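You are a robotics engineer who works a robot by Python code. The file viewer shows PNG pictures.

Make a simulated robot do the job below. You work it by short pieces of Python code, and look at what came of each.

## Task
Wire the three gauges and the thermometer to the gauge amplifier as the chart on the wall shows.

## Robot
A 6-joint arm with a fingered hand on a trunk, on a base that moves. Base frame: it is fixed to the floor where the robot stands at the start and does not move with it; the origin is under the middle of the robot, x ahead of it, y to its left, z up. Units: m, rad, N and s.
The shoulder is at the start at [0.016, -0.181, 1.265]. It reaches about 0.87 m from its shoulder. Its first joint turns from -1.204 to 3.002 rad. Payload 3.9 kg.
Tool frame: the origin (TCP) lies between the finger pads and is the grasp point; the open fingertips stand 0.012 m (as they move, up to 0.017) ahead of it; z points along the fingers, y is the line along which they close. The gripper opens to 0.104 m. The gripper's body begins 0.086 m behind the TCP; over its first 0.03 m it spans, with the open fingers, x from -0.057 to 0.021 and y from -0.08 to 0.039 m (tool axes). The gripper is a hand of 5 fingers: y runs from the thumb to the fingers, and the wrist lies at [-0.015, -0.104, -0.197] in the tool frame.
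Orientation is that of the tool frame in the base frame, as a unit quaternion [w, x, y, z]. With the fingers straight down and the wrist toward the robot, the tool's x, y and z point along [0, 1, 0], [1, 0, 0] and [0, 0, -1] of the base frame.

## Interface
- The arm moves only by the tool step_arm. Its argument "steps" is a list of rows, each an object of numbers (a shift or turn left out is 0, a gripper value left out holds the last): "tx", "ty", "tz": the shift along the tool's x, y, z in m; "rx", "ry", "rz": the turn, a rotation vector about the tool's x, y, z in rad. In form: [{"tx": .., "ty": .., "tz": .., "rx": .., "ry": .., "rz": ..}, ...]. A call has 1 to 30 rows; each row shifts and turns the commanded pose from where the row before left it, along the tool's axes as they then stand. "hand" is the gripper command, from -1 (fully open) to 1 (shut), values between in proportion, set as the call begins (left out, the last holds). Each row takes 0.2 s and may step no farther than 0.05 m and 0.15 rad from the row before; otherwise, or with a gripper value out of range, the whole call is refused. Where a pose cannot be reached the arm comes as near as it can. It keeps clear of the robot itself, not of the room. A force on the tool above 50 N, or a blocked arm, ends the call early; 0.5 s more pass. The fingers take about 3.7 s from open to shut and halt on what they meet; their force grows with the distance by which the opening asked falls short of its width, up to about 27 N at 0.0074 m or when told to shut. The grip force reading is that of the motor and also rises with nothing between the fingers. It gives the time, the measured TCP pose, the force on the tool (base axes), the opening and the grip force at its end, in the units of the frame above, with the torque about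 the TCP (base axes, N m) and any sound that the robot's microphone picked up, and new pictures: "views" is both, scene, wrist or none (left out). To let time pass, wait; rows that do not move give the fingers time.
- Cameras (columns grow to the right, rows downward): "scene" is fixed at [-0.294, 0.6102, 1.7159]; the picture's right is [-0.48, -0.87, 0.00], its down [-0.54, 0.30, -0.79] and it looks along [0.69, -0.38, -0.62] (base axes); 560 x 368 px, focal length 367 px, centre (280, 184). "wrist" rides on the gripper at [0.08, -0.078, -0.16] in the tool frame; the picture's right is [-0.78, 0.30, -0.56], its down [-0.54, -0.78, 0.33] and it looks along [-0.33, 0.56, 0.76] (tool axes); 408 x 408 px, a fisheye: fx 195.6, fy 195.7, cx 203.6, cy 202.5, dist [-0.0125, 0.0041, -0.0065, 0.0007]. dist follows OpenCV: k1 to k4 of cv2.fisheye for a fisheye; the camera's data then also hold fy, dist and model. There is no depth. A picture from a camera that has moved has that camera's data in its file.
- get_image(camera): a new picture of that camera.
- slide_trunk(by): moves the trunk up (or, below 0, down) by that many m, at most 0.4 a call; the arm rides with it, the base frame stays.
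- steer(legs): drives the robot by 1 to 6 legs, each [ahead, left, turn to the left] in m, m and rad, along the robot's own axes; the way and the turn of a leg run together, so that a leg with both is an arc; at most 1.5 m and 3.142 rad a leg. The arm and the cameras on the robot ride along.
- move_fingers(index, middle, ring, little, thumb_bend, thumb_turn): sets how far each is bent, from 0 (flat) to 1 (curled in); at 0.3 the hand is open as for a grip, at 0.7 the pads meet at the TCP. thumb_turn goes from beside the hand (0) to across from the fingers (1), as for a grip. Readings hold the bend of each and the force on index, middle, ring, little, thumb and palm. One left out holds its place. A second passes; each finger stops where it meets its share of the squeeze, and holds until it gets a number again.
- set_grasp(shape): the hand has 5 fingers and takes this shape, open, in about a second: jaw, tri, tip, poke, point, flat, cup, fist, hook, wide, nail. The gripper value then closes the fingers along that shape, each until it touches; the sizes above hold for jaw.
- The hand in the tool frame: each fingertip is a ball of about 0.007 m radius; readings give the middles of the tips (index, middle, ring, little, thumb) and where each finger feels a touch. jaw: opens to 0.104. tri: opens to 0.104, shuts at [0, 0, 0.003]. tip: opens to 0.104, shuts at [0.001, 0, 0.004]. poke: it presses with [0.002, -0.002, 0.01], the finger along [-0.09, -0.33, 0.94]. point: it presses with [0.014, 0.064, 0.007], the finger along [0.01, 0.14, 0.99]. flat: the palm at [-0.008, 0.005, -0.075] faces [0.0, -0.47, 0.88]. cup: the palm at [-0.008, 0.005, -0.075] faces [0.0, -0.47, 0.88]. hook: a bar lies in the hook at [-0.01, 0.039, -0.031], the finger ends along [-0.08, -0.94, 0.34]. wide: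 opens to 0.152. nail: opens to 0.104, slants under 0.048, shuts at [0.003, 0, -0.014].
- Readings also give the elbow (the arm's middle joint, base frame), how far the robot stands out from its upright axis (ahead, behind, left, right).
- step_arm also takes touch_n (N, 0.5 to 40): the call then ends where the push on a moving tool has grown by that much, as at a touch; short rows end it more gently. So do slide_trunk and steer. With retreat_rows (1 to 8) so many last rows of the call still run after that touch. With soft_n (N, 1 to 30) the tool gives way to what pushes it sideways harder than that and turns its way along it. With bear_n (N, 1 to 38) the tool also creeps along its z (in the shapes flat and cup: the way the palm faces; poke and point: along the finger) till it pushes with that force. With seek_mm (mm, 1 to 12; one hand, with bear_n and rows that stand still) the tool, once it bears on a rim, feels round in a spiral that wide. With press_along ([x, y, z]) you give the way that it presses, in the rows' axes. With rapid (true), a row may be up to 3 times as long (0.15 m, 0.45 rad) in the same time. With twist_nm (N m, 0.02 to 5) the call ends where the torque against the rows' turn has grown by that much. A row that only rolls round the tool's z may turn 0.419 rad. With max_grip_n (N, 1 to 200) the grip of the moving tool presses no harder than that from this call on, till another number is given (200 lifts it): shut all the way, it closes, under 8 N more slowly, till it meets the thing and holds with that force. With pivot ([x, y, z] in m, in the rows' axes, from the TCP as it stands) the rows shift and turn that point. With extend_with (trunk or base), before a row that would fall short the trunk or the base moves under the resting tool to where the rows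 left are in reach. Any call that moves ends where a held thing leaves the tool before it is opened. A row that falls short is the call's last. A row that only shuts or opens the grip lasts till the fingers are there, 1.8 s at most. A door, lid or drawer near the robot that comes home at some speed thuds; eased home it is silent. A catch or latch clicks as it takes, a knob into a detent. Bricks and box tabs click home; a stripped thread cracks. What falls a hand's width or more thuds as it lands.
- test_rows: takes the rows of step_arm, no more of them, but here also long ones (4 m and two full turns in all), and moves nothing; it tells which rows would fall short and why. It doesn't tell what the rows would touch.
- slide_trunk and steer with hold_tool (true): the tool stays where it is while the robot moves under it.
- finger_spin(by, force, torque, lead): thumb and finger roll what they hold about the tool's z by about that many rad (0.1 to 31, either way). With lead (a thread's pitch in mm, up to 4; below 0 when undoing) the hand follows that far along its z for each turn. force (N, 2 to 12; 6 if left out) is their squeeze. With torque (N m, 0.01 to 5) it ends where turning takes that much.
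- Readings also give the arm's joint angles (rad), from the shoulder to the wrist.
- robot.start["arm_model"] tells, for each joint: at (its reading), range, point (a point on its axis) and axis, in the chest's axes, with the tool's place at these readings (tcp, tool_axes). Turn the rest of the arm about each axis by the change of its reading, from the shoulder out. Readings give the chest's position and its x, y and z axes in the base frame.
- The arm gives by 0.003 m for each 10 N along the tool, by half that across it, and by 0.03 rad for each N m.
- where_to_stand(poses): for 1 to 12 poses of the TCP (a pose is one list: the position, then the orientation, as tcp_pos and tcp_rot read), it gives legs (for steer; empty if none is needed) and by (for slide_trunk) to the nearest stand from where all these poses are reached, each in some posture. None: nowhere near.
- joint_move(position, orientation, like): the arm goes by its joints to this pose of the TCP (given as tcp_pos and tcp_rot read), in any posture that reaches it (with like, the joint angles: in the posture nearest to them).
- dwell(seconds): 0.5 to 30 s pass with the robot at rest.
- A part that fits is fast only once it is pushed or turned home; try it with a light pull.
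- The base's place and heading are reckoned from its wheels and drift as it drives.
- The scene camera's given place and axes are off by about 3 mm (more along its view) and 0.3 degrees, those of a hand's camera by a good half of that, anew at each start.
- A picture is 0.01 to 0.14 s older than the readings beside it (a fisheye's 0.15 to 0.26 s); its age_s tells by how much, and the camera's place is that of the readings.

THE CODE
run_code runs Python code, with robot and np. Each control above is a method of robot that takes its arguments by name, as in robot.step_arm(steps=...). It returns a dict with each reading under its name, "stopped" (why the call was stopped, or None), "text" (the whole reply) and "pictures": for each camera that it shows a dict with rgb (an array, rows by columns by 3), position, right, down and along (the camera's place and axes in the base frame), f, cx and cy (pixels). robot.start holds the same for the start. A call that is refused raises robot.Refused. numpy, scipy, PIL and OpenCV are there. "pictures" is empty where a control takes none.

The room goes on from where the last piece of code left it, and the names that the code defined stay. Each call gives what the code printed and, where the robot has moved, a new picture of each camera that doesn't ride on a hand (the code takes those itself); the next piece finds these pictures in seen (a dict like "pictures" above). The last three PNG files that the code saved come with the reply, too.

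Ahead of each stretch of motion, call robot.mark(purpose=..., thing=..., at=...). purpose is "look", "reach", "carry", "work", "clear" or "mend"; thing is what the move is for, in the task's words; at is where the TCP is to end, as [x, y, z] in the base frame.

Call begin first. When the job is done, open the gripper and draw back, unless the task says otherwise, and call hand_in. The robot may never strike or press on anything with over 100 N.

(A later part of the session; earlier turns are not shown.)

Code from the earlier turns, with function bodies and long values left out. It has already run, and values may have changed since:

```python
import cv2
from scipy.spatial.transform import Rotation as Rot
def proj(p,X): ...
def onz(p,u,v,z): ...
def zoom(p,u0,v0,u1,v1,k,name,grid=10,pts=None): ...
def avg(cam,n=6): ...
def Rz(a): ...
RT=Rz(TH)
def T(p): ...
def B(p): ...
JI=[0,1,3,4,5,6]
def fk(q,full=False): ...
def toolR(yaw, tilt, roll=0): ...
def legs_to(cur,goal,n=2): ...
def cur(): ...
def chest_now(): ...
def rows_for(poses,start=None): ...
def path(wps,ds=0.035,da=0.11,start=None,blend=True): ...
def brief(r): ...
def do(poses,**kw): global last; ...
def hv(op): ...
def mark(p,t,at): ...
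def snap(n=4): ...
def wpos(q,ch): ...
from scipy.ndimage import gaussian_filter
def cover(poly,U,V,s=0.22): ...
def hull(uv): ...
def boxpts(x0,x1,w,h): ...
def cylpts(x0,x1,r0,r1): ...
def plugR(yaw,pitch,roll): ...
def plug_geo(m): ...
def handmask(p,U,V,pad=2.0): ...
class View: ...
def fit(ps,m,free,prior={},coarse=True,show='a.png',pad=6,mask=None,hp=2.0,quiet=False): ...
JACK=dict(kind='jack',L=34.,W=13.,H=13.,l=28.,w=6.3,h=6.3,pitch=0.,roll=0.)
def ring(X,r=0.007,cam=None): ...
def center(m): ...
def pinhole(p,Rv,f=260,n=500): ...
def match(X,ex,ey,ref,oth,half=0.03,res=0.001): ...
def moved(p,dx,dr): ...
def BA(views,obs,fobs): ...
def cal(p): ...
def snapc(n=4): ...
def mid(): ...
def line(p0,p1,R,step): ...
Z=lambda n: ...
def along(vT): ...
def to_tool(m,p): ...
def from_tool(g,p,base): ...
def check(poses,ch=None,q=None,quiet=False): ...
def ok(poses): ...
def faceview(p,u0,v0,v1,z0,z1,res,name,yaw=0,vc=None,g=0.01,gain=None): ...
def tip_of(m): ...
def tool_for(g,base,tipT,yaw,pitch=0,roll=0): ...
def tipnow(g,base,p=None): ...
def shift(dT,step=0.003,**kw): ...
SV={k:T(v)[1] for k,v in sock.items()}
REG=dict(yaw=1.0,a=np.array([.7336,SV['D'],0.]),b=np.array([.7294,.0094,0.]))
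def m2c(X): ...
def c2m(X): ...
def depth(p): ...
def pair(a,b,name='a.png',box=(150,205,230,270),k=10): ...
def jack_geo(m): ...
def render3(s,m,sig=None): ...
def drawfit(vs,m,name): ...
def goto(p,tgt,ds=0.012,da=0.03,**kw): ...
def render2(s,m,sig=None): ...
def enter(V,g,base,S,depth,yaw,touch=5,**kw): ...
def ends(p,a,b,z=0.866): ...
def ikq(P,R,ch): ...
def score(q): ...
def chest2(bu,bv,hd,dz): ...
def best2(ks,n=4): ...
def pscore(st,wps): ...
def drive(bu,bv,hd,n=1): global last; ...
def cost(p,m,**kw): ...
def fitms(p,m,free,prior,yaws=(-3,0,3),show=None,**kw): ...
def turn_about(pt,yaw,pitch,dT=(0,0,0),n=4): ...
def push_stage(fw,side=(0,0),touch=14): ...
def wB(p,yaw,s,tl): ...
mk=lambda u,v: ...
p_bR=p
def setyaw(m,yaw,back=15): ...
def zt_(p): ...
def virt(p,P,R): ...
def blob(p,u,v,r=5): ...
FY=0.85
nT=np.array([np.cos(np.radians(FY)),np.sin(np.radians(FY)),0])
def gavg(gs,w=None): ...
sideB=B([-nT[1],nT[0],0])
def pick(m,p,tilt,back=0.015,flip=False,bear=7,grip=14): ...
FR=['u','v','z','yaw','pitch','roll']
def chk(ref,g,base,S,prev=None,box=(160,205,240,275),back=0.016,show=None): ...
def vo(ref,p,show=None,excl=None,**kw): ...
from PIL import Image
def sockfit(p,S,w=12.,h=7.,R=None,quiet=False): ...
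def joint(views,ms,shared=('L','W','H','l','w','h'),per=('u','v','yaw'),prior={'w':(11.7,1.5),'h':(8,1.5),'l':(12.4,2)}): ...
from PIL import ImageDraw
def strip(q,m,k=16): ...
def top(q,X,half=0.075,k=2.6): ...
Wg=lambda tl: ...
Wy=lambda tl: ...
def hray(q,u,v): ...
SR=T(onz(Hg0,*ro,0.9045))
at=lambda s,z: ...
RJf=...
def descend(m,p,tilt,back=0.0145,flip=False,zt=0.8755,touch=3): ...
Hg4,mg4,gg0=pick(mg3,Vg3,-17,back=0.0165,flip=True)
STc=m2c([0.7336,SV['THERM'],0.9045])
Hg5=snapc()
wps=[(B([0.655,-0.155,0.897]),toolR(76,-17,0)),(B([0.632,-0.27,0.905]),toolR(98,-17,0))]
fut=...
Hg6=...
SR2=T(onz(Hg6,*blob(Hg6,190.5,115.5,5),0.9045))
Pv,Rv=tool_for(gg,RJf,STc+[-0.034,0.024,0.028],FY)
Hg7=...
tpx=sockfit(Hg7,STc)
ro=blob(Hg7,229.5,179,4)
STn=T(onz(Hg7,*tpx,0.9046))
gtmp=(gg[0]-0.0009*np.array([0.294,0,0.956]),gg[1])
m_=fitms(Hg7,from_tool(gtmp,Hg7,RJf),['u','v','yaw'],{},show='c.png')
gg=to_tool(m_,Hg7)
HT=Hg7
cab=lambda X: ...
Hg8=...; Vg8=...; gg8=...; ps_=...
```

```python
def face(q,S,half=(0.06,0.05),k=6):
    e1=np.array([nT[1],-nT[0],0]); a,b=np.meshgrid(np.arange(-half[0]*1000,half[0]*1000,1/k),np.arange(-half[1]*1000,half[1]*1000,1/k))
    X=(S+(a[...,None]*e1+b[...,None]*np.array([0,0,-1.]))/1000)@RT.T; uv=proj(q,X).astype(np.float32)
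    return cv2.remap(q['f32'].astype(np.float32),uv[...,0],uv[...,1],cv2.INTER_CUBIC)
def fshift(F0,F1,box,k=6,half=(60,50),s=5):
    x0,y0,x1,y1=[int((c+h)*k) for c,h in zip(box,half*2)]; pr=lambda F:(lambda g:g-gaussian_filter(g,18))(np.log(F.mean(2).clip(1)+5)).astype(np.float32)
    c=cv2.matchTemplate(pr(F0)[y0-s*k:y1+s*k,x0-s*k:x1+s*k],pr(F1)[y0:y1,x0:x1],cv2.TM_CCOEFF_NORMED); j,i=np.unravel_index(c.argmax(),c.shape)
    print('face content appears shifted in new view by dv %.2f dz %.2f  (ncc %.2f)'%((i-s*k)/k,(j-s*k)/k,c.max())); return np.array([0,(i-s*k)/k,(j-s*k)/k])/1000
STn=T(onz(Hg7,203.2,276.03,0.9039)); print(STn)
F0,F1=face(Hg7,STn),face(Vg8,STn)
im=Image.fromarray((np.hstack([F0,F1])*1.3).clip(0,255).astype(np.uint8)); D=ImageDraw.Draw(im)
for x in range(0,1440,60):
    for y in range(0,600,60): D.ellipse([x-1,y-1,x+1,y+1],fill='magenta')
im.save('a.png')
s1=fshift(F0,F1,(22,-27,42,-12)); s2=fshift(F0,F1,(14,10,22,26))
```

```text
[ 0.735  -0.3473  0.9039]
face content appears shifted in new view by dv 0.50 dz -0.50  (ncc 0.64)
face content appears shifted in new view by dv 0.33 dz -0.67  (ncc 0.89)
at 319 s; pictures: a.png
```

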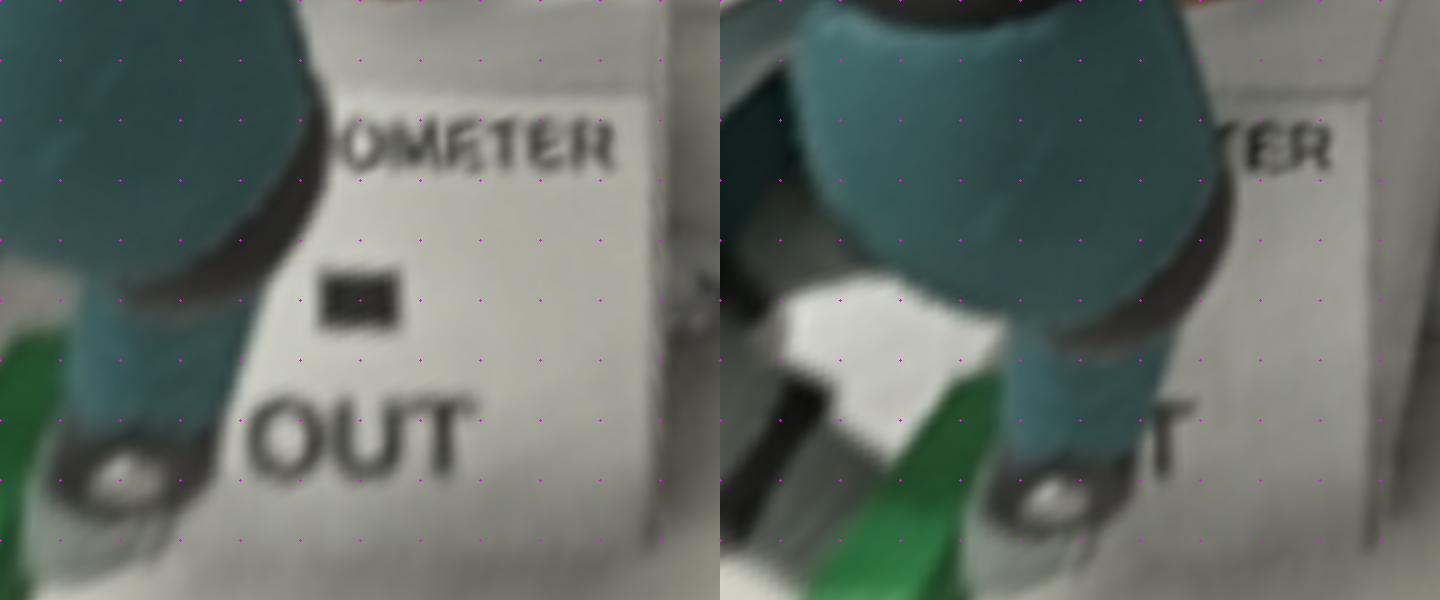

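```python
STv=STn+np.array([0,0.0003,-0.0002]); gg=gavg([gg8,gg])
mark('work','green lead',tool_for(gg,RJf,STv+0.012*nT,FY)[0])
r=enter(Vg8,gg,RJf,STv,0.005,FY,touch=3)
Hg9,Vg9,gg9=chk(Vg8,gg,RJf,STv,Hg8,back=0.0165); fshift(face(Vg8,STv),face(Vg9,STv),(28,-28,44,-18))
```

```text
t 321.9 T [ 0.7089 -0.3491  0.9114] yaw/tilt/roll [-178.89  -16.87   -0.66] F(T) [-2.1  0.9 -0.1] open 0.0094 ff [8.6, 0.1, 0.1, 0.1, 8.1, 0.1] stop stopped in row 14: the force on the tool changed by as much as was asked; the commanded pose now lies on the row's line, as far along as the tool got
   tips [0.0008 0.0119 0.0042] [ 0.0006 -0.0124  0.003 ] q [ 0.38  0.88  1.07  1.44 -1.29 -1.62]
   > touch: [[0.0009, 0.0078, 0.0041], -, -, -, [0.0004, -0.0061, 0.0029]]
   > joints allow a turn about the tool's z of: [4.363, -0.524]
   > stopped in row 14: the force on the tool changed by as much as was asked; the commanded pose now lies on the row's line, as far along as the tool got
vo [-1.22  0.96 -1.86 -0.09 -0.03  0.18] sd [0.31 0.22 0.29 0.05 0.09 0.06] n 30 med px 0.13
[(np.float64(6.46), 1.7), (np.float64(6.46), 1.7), (np.float64(6.46), 1.7)]
{'u': 726.06, 'v': -347.04, 'yaw': 1.74}
in tool [0.0012 0.0006 0.0075] [-0.9559  0.0049  0.2936]
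tip-S old g: vo [ 3.8  0.2 -1.2] read [ 5.  -0.8  0.7] | new g [ 3.5  0.3 -1.2] front-S [-8.9 -0.1 -1.1]
face content appears shifted in new view by dv 0.50 dz -0.33  (ncc 0.78)
at 322 s; pictures: scene, a.png
```

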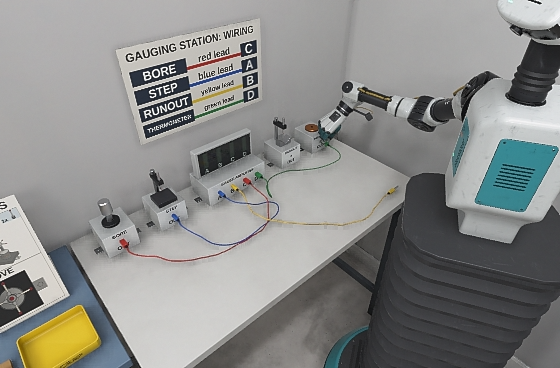

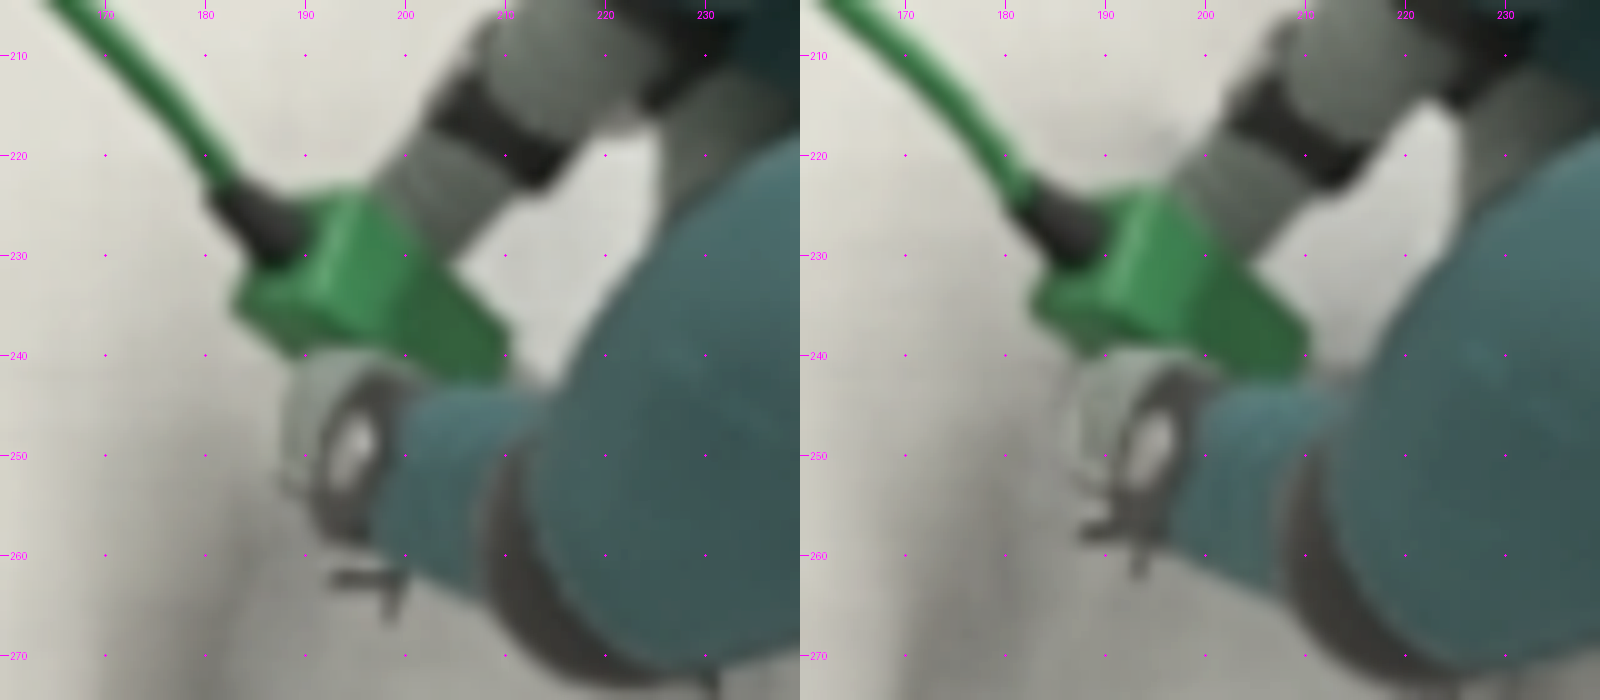

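```python
P,R=cur()
R1=Rz(np.radians(1.0))@Rot.from_rotvec(sideB*np.radians(0.6)).as_matrix()@R
P1=P+B(nT)*0.005+B([0,-0.0007,0.001]); P2=P1+B(nT)*0.0125+B([0,-0.0003,0.0006])
r=do(rows_for(path([(P1,R1)],ds=0.0013)+line(P1,P2,R1,0.0013))+Z(3),touch_n=16,hand=1.0,max_grip_n=22)
print(np.round(T(r.get('mean force',r['force'])),1),np.round(T(r['wrist_torque']),3))
Hg10,Vg10,gg10=chk(Vg8,gg9,RJf,STv,Hg9,back=0.0165)
```

```text
t 325.9 T [ 0.7212 -0.3479  0.9118] yaw/tilt/roll [-177.62  -15.73   -0.62] F(T) [-14.6   3.   -0.2] open 0.0103 ff [24.8, 0.1, 0.1, 0.0, 20.6, 0.1] stop None
   tips [0.0008 0.0119 0.0042] [ 0.0026 -0.0109  0.0032] q [ 0.55  0.83  0.86  1.35 -1.38 -1.73]
   > mean force: [-15.0, 0.87, 0.19]
   > touch: [[0.0014, 0.0084, 0.0046], -, -, -, [0.0021, -0.0058, 0.0029]]
   > joints allow a turn about the tool's z of: [4.014, -0.175]
   > heard: snap
[-14.5   4.1   0.2] [0.023 0.056 0.08 ]
vo [-0.84  0.31 -1.74 -0.05  0.01  0.06] sd [0.32 0.22 0.3  0.05 0.1  0.06] n 30 med px 0.24
[(np.float64(5.97), 0.5), (np.float64(5.97), 0.4), (np.float64(5.97), 0.2)]
{'u': 735.24, 'v': -346.75, 'yaw': 0.48}
in tool [0.0037 0.0014 0.0067] [-0.9554 -0.0377  0.293 ]
tip-S old g: vo [15.3  0.9 -1.6] read [16.1  0.6  0.2] | new g [12.6  0.3 -1.6] front-S [ 0.2  0.2 -1.3]
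at 326 s; pictures: scene, a.png
```

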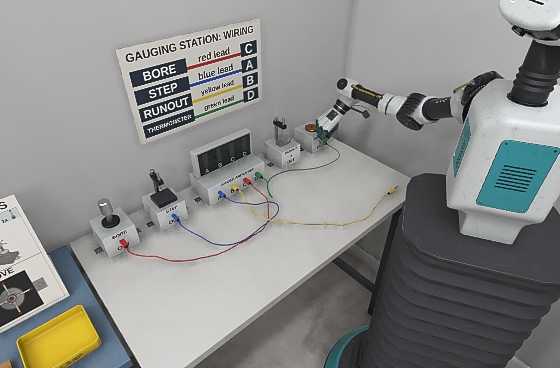

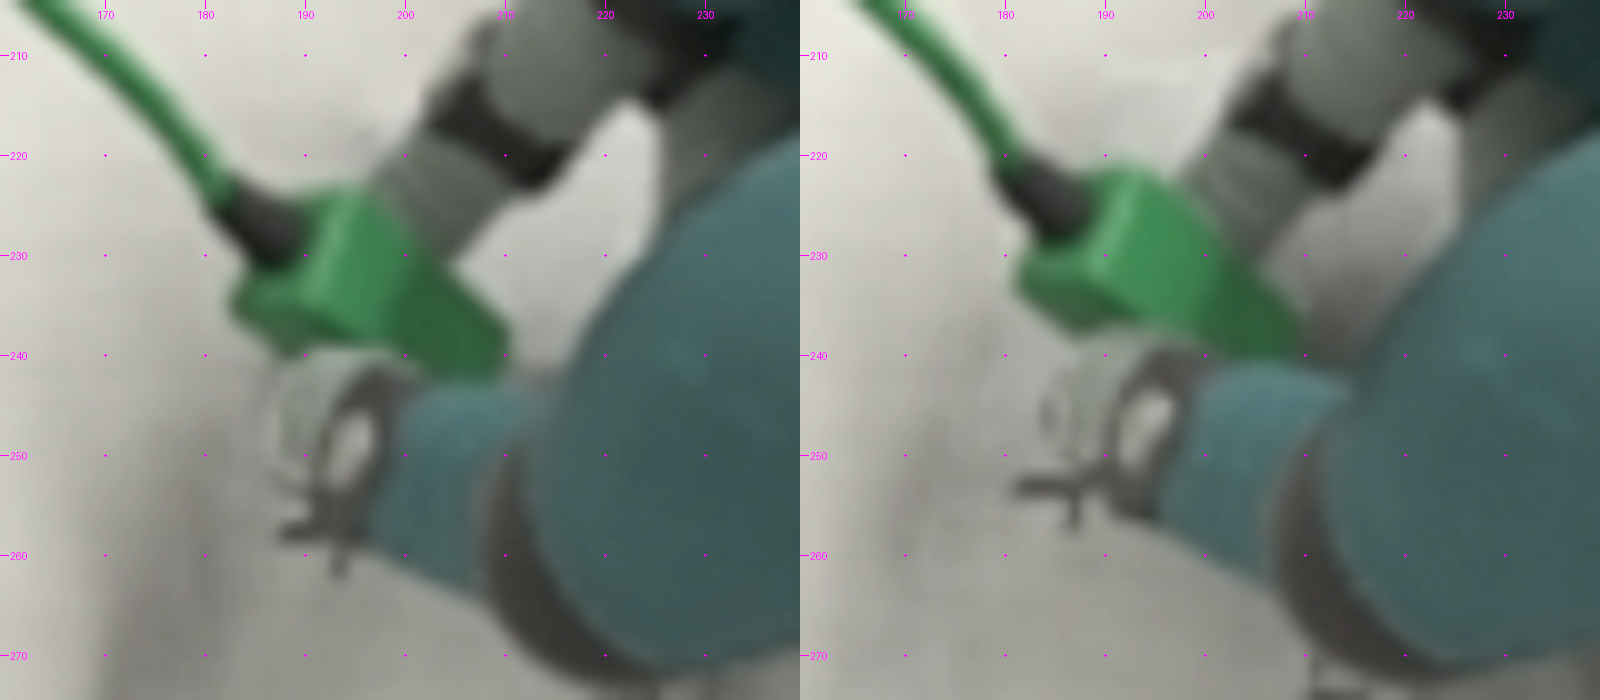

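```python
P,R=cur()
R1=Rot.from_rotvec(sideB*np.radians(-0.5)).as_matrix()@R
r=do(rows_for(path([(P-B(nT)*0.0098+B([0,0.0007,-0.0019]),R1)],ds=0.003))+Z(3))
print(np.round(T(r.get('mean force',r['force'])),1))
Hg11,Vg11,gg11=chk(Vg8,gg9,RJf,STv,Hg10,back=0.0165)
```

```text
t 327.8 T [ 0.7169 -0.3485  0.9108] yaw/tilt/roll [-178.06  -16.77   -0.55] F(T) [2.1 1.2 0.9] open 0.0097 ff [22.9, 0.0, 0.0, 0.0, 21.2, 0.1] stop None
   tips [0.0008 0.0119 0.0042] [-0.0008 -0.0113  0.0017] q [ 0.46  0.86  0.98  1.4  -1.33 -1.68]
   > mean force: [0.75, 1.86, 0.7]
   > touch: [[0.0009, 0.009, 0.0049], -, -, -, [0.0006, -0.0065, 0.0026]]
   > joints allow a turn about the tool's z of: [4.189, -0.349]
[1.1 1.7 0.7]
vo [-0.07  0.28 -1.39 -0.07 -0.01  0.04] sd [0.32 0.22 0.3  0.05 0.1  0.06] n 29 med px 0.23
[(np.float64(6.28), 2.2), (np.float64(6.28), 2.2), (np.float64(6.28), 2.3)]
{'u': 735.38, 'v': -346.58, 'yaw': 2.2}
in tool [0.001  0.0016 0.0075] [-0.9559  0.0014  0.2936]
tip-S old g: vo [12.7  0.  -1.7] read [12.7 -0.3 -0.3] | new g [12.8  0.9 -1.7] front-S [ 0.4  0.4 -1.6]
at 328 s; pictures: scene, a.png
```

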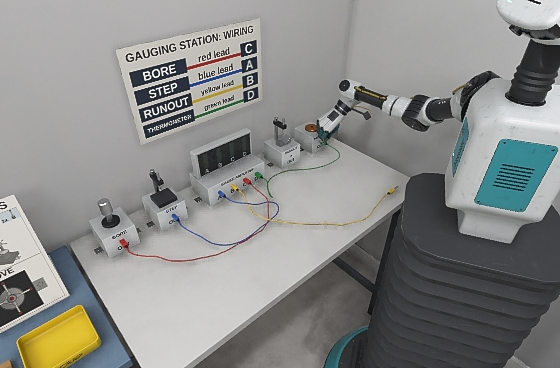

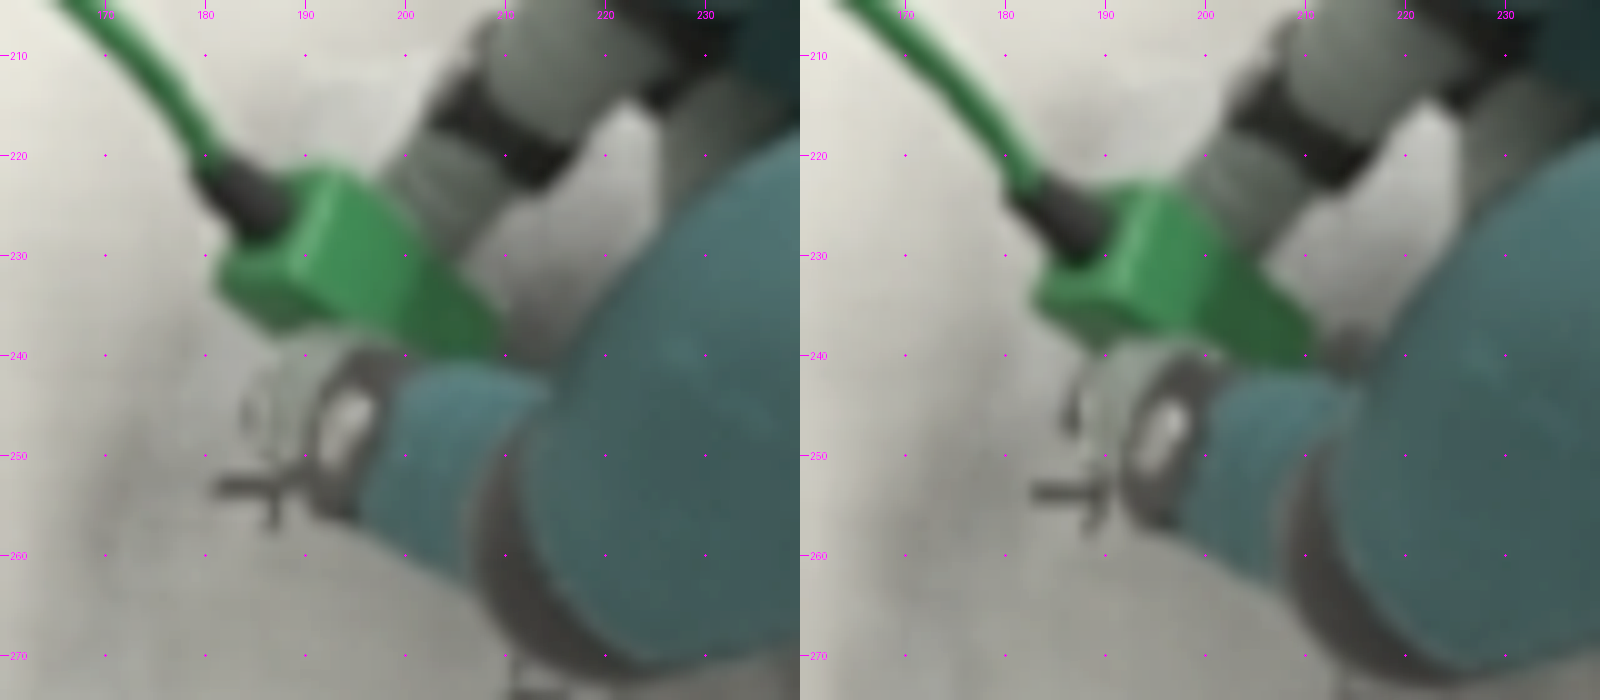

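```python
P,R=cur()
mark('clear','green lead',P+B([-0.025,0.015,0.036]))
r=do(rows_for([(P+B([0,0.0006,0.0]),R)])+Z(3),hand=hv(0.027))
P,R=cur()
r=do(rows_for(path([(P+B([-0.004,0,0.016]),R),(P+B([-0.025,0.018,0.038]),R)],ds=0.009)))
Hg12=snapc(); Vg12=vo(HT,Hg12)
fit([Vg12],dict(RJf,u=STn[0]*1000,v=STn[1]*1000,z=STn[2]*1000,yaw=FY),['u','v','yaw'],coarse=False,show=None); print(STn)
zoom(Hg12,140,200,280,330,7,'b.png',grid=0)
c0=T(onz(p_bR,200,334.5,0.866)); my=fit([p_bR],dict(JACK,u=c0[0]*1000,v=c0[1]*1000,z=866.2,yaw=-90),['u','v','yaw']); cy=T(center(my)); print(cy)
sc=avg('scene'); fit([sc],my,['u','v','yaw'],show='c.png')
```

```text
t 330.2 T [ 0.7163 -0.3491  0.9103] yaw/tilt/roll [-177.94  -16.77   -0.53] F(T) [-0.5  0.3 -0.4] open 0.0282 ff [0.1, 0.1, 0.0, 0.0, 0.1, 0.0] stop None
   tips [0.0001 0.0212 0.0047] [ 0.     -0.0215  0.003 ] q [ 0.45  0.86  0.99  1.4  -1.32 -1.67]
   > mean force: [-0.09, 0.13, -0.05]
   > joints allow a turn about the tool's z of: [4.189, -0.349]
t 332.5 T [ 0.6904 -0.3298  0.9485] yaw/tilt/roll [-177.94  -16.77   -0.53] F(T) [-1.5 -1.  -0.2] open 0.0282 ff [0.1, 0.0, 0.1, 0.0, 0.0, 0.1] stop None
   tips [0.0001 0.0212 0.0047] [ 0.     -0.0215  0.003 ] q [ 0.23  0.99  1.33  1.52 -1.24 -1.44]
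   > joints allow a turn about the tool's z of: [4.014, -1.571]
vo [-0.06 -0.69 -0.45  0.    0.03  0.09] sd [0.41 0.18 0.4  0.05 0.1  0.06] n 29 med px 0.22
{'u': '734.05±0.37', 'v': '-347.81±0.50', 'yaw': '1.73±0.99'} rms 5.3
[ 0.735  -0.3473  0.9039]
{'u': '362.00±0.22', 'v': '-351.67±0.37', 'yaw': '-89.50±0.56'} rms 5.7
[ 0.3619 -0.3371  0.8662]
{'u': '358.35±0.52', 'v': '-352.17±0.98', 'yaw': '-87.95±1.18'} rms 4.6
at 333 s; pictures: scene, b.png, a.png, c.png
```

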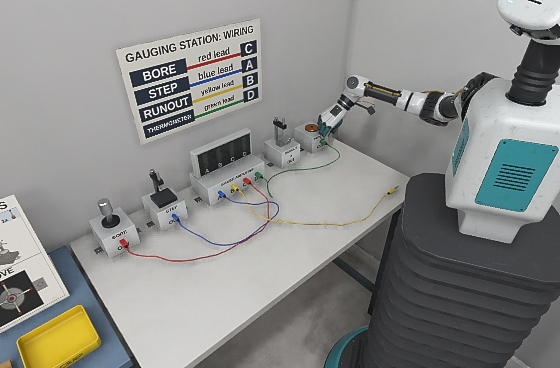

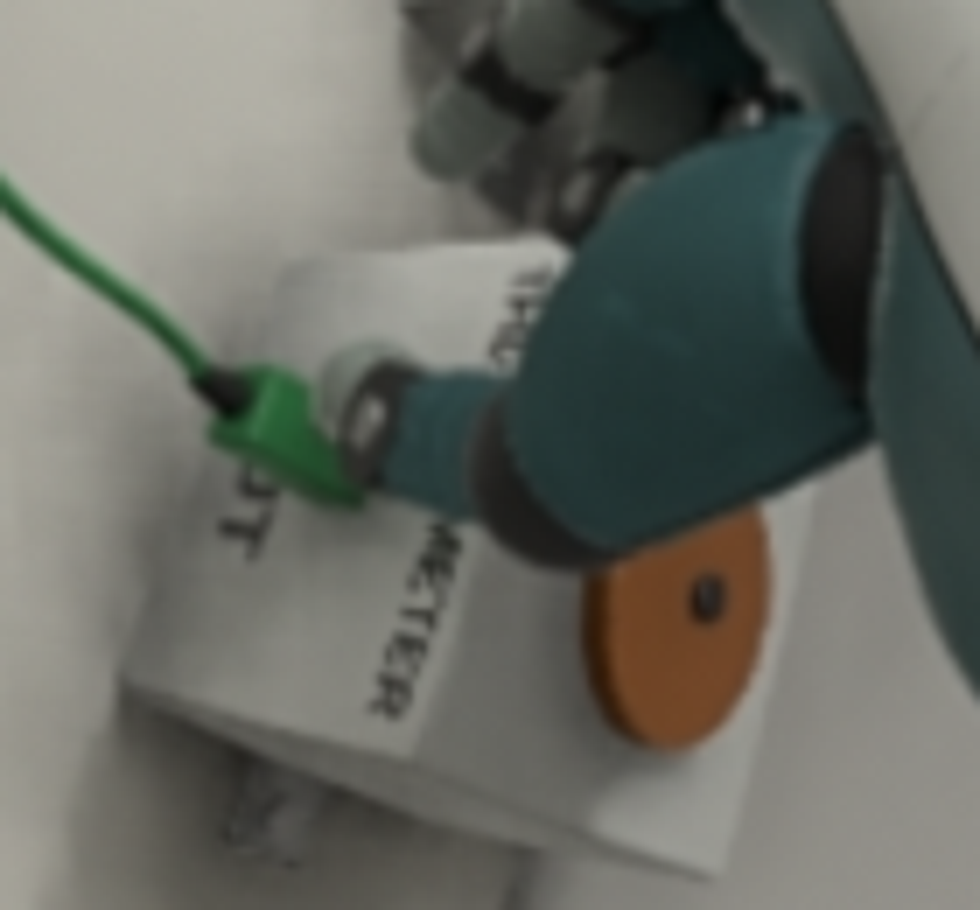

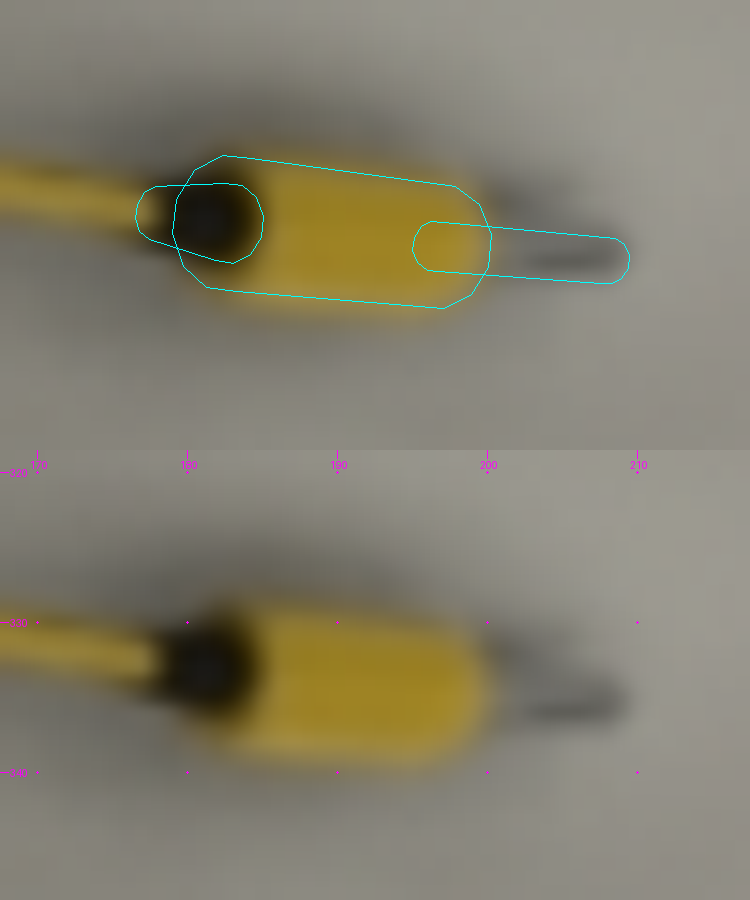

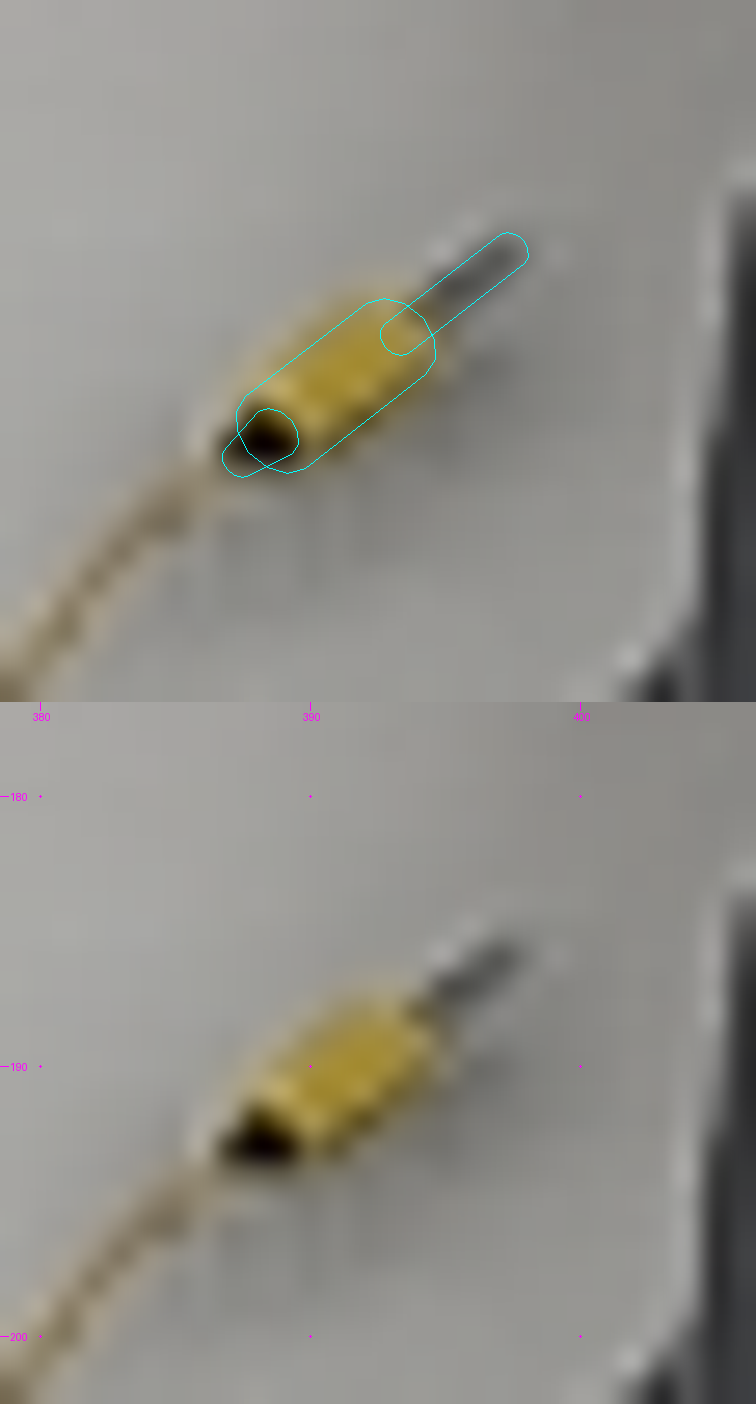

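```python
def elb(poses):
    e,Q=check(poses,quiet=True); ch=chest_now(); E=[]
    for q in Q:
        qq=np.zeros(7); qq[JI]=q; E.append(T(ch[0]+ch[1]@fk(qq,True)[2][2]))
    E=np.array(E); print('elbow v min %.3f z min %.3f'%(E[:,1].min(),E[:,2].min()))
for tl in (-12,-14,-16):
    wps=[(B([0.645,-0.29,0.958]),toolR(150,-17,0)),(B([0.57,-0.27,0.955]),toolR(108,-17,0)),(B([0.43,-0.31,0.925]),toolR(91,tl,0)),(B([cy[0]+0.001,cy[1]+0.002,0.892]),toolR(90.5,tl,0))]
    ps_=path(wps,ds=0.03,da=0.11); print(tl,len(ps_)); ok(ps_+[(B([cy[0],cy[1]+0.002,0.868]),toolR(90.5,tl,0))]); elb(ps_)
```

```text
-12 22
err 0.0001 min [-0.92  0.39  1.36 -0.42 -1.39 -1.4 ] max [ 0.21  1.09  2.37  1.52 -0.83  0.99] end [-0.89  0.39  2.27 -0.42 -1.07  0.95] step 0.23
every row is in reach
elbow v min -0.511 z min 1.063
-14 22
err 0.0001 min [-0.89  0.34  1.36 -0.44 -1.4  -1.4 ] max [ 0.21  1.09  2.36  1.52 -0.83  0.91] end [-0.86  0.34  2.27 -0.44 -1.1   0.89] step 0.23
every row is in reach
elbow v min -0.511 z min 1.062
-16 22
err 0.0001 min [-0.86  0.3   1.36 -0.47 -1.42 -1.4 ] max [ 0.21  1.09  2.36  1.52 -0.83  0.84] end [-0.84  0.3   2.26 -0.47 -1.12  0.83] step 0.23
every row is in reach
elbow v min -0.511 z min 1.061
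at 333 s; pictures: scene
```

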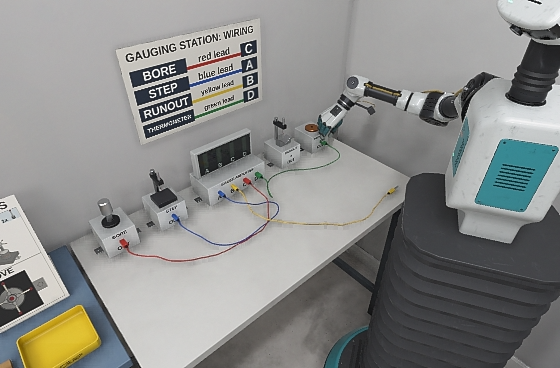

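```python
for a in ((638,232),(700,338),(567,203),(708,413)): print(T(onz(Hg6,a[0]/3,a[1]/3,0.9375)))
zoom(Hg6,180,40,320,160,9,'c.png',grid=10)
tl=-14
wps=[(B([0.645,-0.29,0.958]),toolR(150,-17,0)),(B([0.57,-0.27,0.955]),toolR(108,-17,0)),(B([0.43,-0.31,0.925]),toolR(91,tl,0)),(B([cy[0]-0.001,cy[1]+0.002,0.891]),toolR(90.5,tl,0))]
ps_=path(wps,ds=0.03,da=0.11)
mark('reach','yellow lead',center(my))
r=do(ps_); p=snapc(); p_yR=p; my1=fit([p],my,['u','v','yaw']); print(T(center(my1))); zoom(p,0,0,408,408,3,'b.png',grid=0)
```

```text
[ 0.7726 -0.1527  0.9375]
[ 0.768  -0.2051  0.9375]
[ 0.7332 -0.131   0.9375]
[ 0.7369 -0.2278  0.9375]
t 338.2 T [ 0.3627 -0.3349  0.8909] yaw/tilt/roll [ 90.58 -14.16  -0.09] F(T) [-1.   0.  -0.3] open 0.0282 ff [0.1, 0.1, 0.1, 0.0, 0.0, 0.0] stop None
   tips [0.0001 0.0212 0.0047] [ 0.     -0.0215  0.003 ] q [-0.88  0.37  2.35 -0.42 -1.18  0.88]
   > joints allow a turn about the tool's z of: [0.873, -0.349]
{'u': '364.65±0.20', 'v': '-351.80±0.19', 'yaw': '-85.58±0.48'} rms 6.5
[ 0.3635 -0.3372  0.8662]
at 338 s; pictures: scene, c.png, a.png, b.png
```

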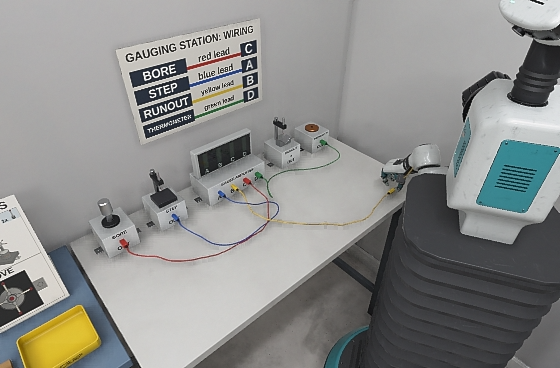

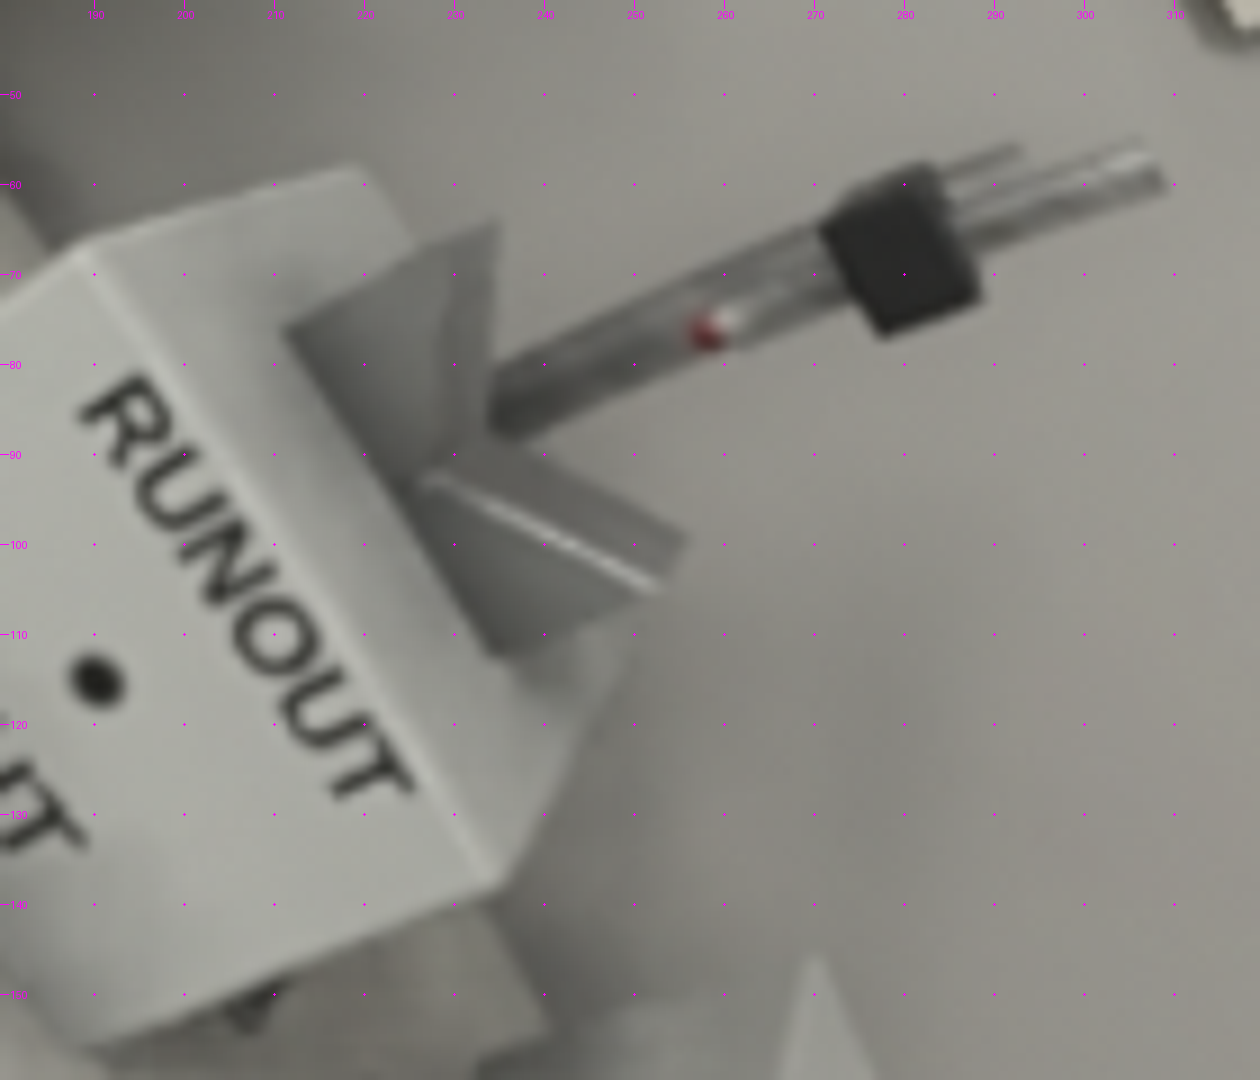

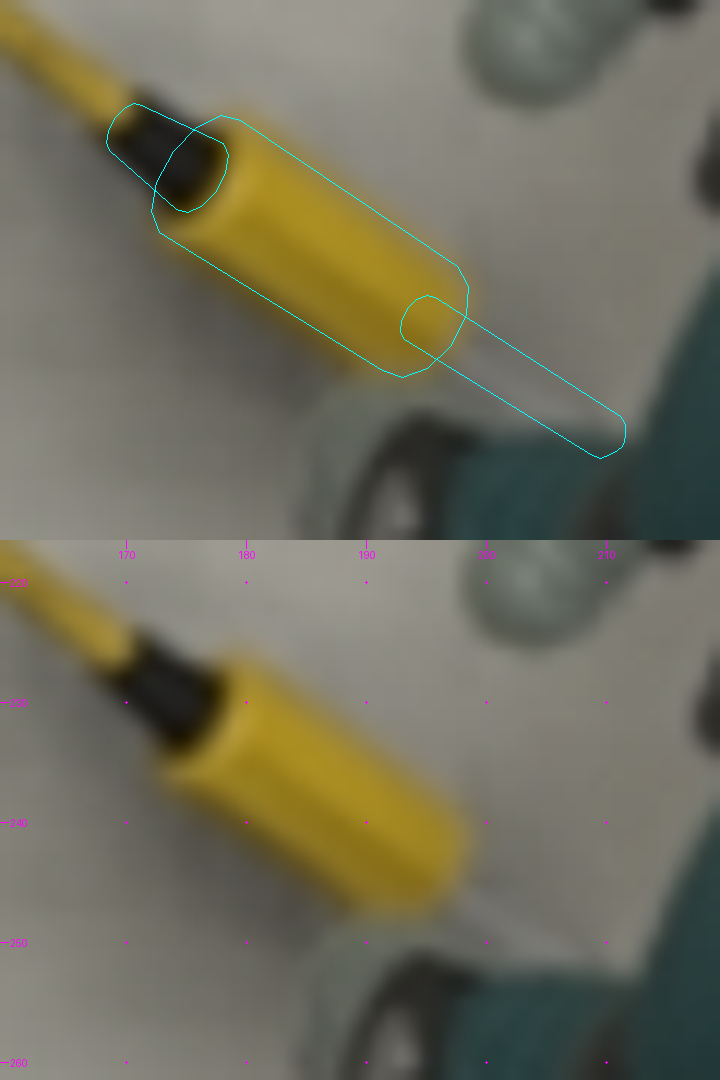

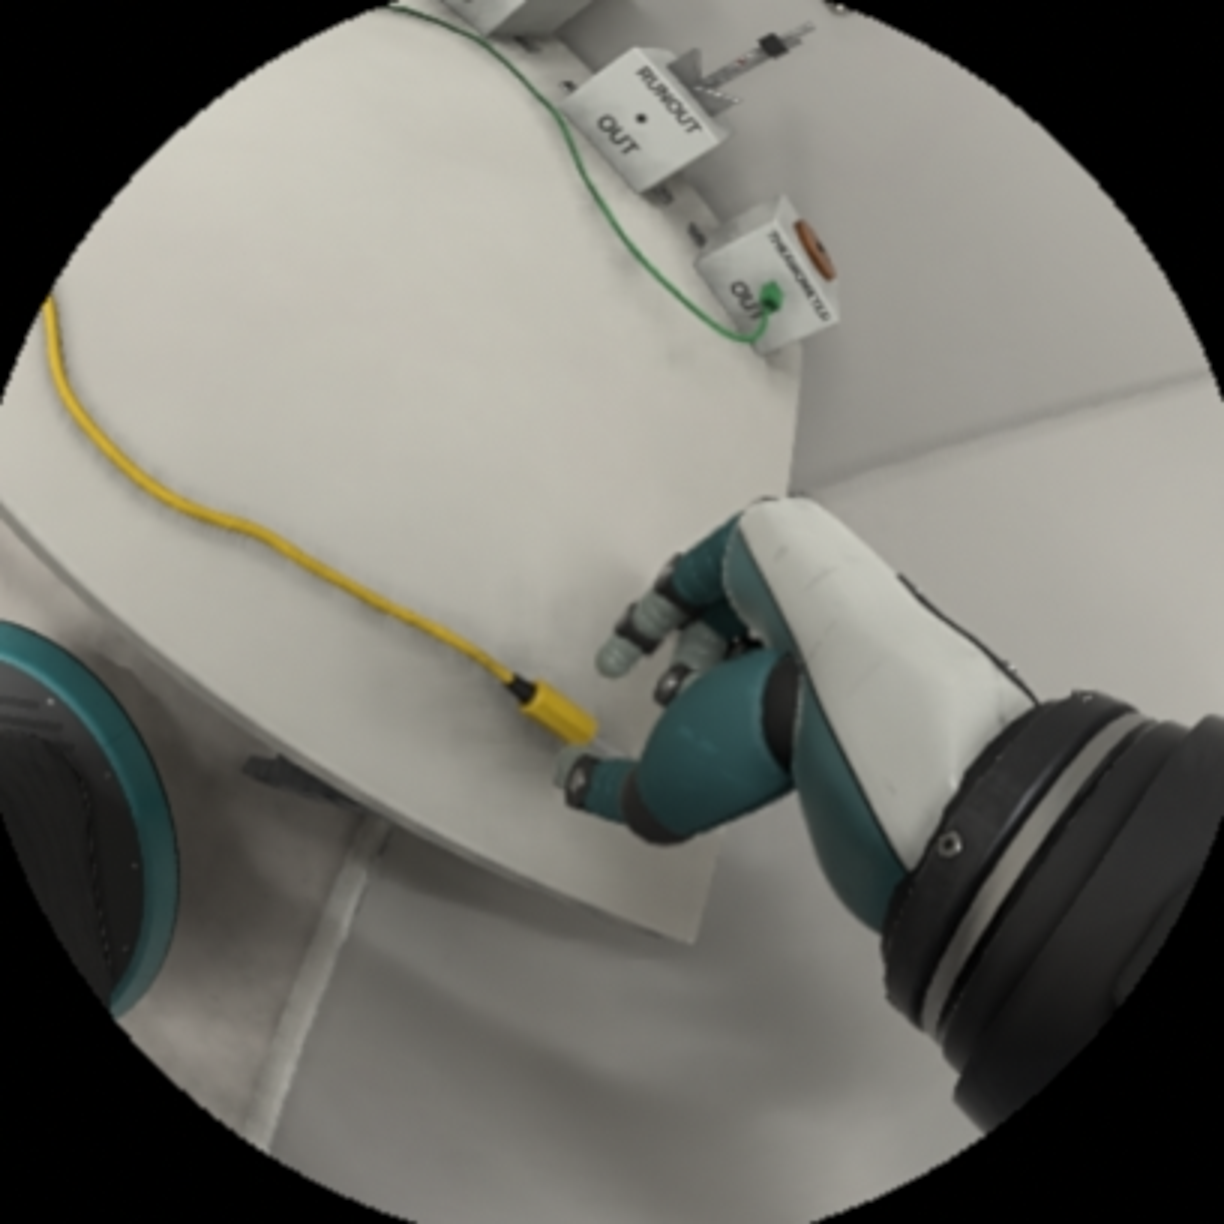

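```python
ROLL=-0.8
Hy0,my2,gy0=pick(setyaw(my1,-86.8),p,-14,back=0.0165,flip=True,bear=9,grip=12)
```

```text
err 0.0001 min [-0.91  0.39  2.27 -0.44 -1.15  0.9 ] max [-0.89  0.43  2.34 -0.41 -1.06  0.92] end [-0.89  0.39  2.27 -0.44 -1.06  0.9 ] step 0.04
every row is in reach
t 341.0 T [ 0.3641 -0.3346  0.8741] yaw/tilt/roll [ 92.55 -13.72  -0.81] F(T) [ 0.7 -0.8  2.3] open 0.0259 ff [0.0, 0.0, 0.0, 0.1, 2.3, 0.0] stop stopped in row 11: the force on the tool changed by as much as was asked; the commanded pose now lies on the row's line, as far along as the tool got
   tips [0.0001 0.0212 0.0047] [-0.0012 -0.0212  0.0027] q [-0.89  0.36  2.29 -0.45 -1.08  0.88]
   > touch: [-, -, -, -, [0.0028, -0.0251, 0.0122]]
   > joints allow a turn about the tool's z of: [0.873, -0.349]
   > stopped in row 11: the force on the tool changed by as much as was asked; the commanded pose now lies on the row's line, as far along as the tool got
zI 0.8693 zT 0.8709
{'u': '365.01±0.18', 'v': '-352.48±0.18', 'yaw': '-86.16±0.44'} rms 7.1
centre in tool [ 0.0009 -0.0007  0.0074] [-0.9709  0.019   0.2385]
t 342.7 T [ 0.3642 -0.3346  0.8731] yaw/tilt/roll [ 92.53 -13.74  -0.98] F(T) [-1.9 -0.2  8.4] open 0.0068 ff [13.4, 0.1, 0.0, 0.0, 15.8, 0.0] stop None
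   tips [0.0008 0.0087 0.0046] [-0.0017 -0.0129  0.0023] q [-0.88  0.36  2.28 -0.45 -1.07  0.88]
   > mean force: [-1.2, -0.12, 6.43]
   > touch: [[0.0014, 0.0057, 0.0059], -, -, -, [-0.0015, -0.0102, 0.006]]
   > joints allow a turn about the tool's z of: [0.873, -0.524]
zI 0.8688 zT 0.8713
{'u': '367.36±0.46', 'v': '-352.63±0.49', 'z': '865.94±0.48', 'yaw': '-80.79±0.76', 'pitch': '-0.13±0.63'} rms 7.8
[ 0.0002 -0.0004  0.0075] [-0.964   0.113   0.2409]
at 343 s; pictures: scene, a.png
```

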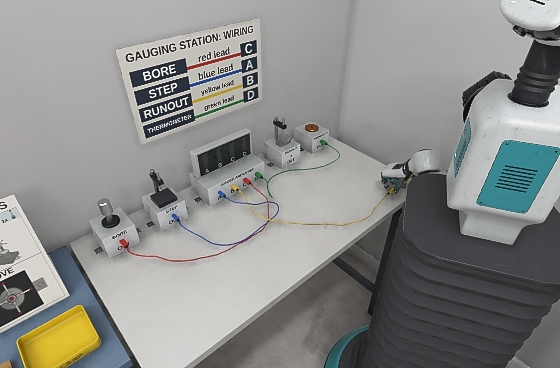

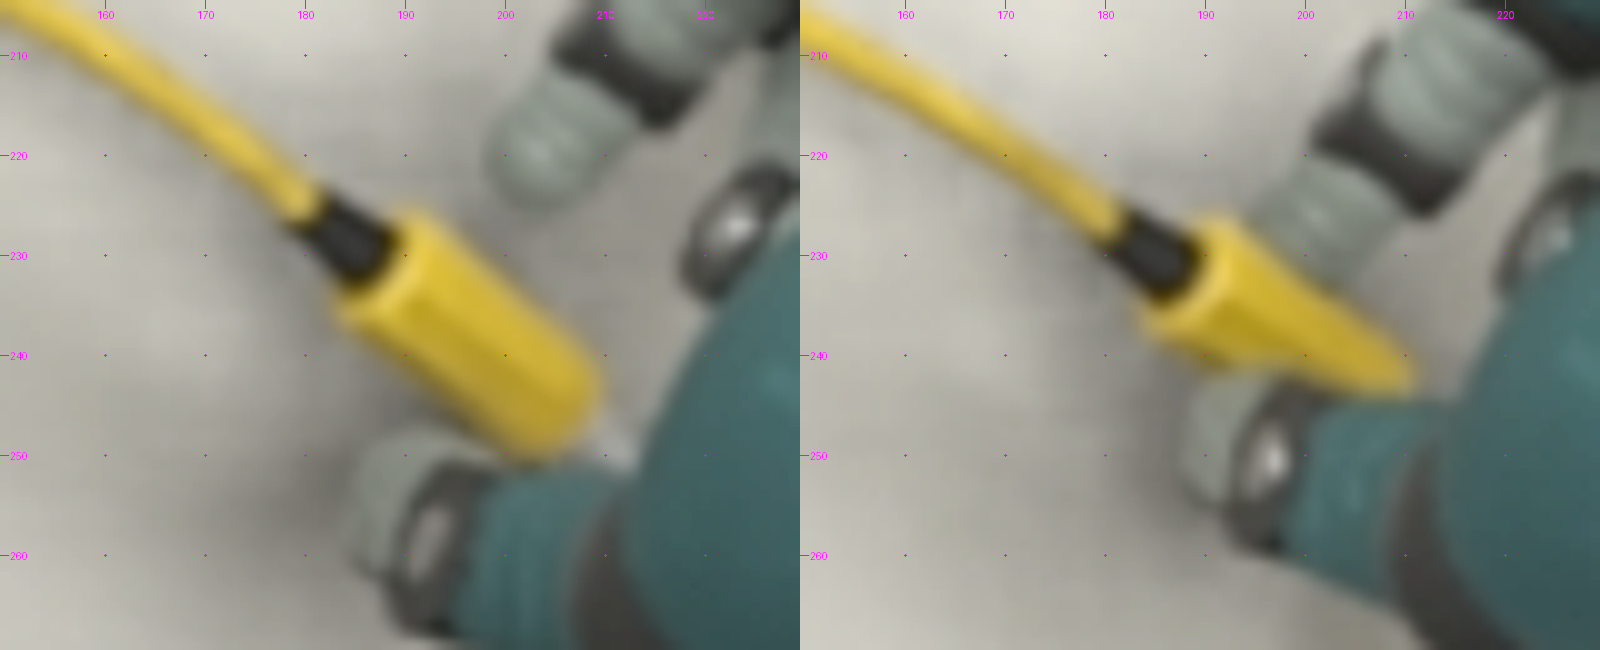

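```python
SRc=np.array([0.7322,-0.1775,0.9045])
mark('carry','yellow lead',B(SRc+[-0.018,0,0.007]))
P,R=cur()
r=do(rows_for(line(P,P+B([0.001,0.001,0.013]),R,0.0035)))
Hy1=snapc(); m2=fitms(Hy1,from_tool(gy0,Hy1,JACK),['u','v','yaw'],{}); gy1=to_tool(m2,Hy1); print(gy1[0]-gy1[1][:,0]*0.0165,gy1[1][:,0])
pair(Hy0,Hy1,box=(150,205,230,270))
pts=[]
for du,dv,dz,yw_ in [(0.006,0,0,1),(0.03,0.018,0.024,1),(0.02,-0.05,0.04,0),(0.03,-0.06,0.04,0),(0.02,-0.035,0.03,-10),(0.02,-0.025,0.03,-15),(0.015,-0.02,0.025,-15)]:
    P,R=tool_for(gy1,JACK,SRc+[-du,dv,dz],yw_); q=virt(Hy1,P,R); uv=proj(q,B(SRc)); pts.append(uv); print(du,dv,dz,yw_,np.round(T(P),3),uv.round(1))
```

```text
t 343.9 T [ 0.3659 -0.3344  0.8818] yaw/tilt/roll [ 92.53 -13.74  -0.98] F(T) [ 0.8  0.  -0.7] open 0.0072 ff [5.6, 0.0, 0.0, 0.1, 5.2, 0.0] stop None
   tips [0.0009 0.0109 0.0033] [-0.0003 -0.0132  0.0027] q [-0.89  0.38  2.32 -0.44 -1.1   0.88]
   > touch: [[0.0009, 0.006, 0.0048], -, -, -, [0.0, -0.0082, 0.005]]
   > joints allow a turn about the tool's z of: [0.873, -0.349]
[(np.float64(8.53), -83.0), (np.float64(8.53), -82.9), (np.float64(8.53), -83.0)]
{'u': 368.01, 'v': -350.51, 'yaw': -82.97}
[0.0015 0.0002 0.0072] [-0.9676  0.0745  0.2412]
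0.006 0 0 1 [ 0.679 -0.179  0.912] [224.8 255. ]
0.03 0.018 0.024 1 [ 0.655 -0.161  0.936] [217.6 274.7]
0.02 -0.05 0.04 0 [ 0.665 -0.228  0.952] [214.9 227.8]
0.03 -0.06 0.04 0 [ 0.655 -0.238  0.952] [220.2 225.1]
0.02 -0.035 0.03 -10 [ 0.666 -0.205  0.942] [215.9 232.4]
0.02 -0.025 0.03 -15 [ 0.667 -0.191  0.942] [214.2 237.7]
0.015 -0.02 0.025 -15 [ 0.672 -0.186  0.937] [214.5 240.4]
at 344 s; pictures: scene, a.png
```

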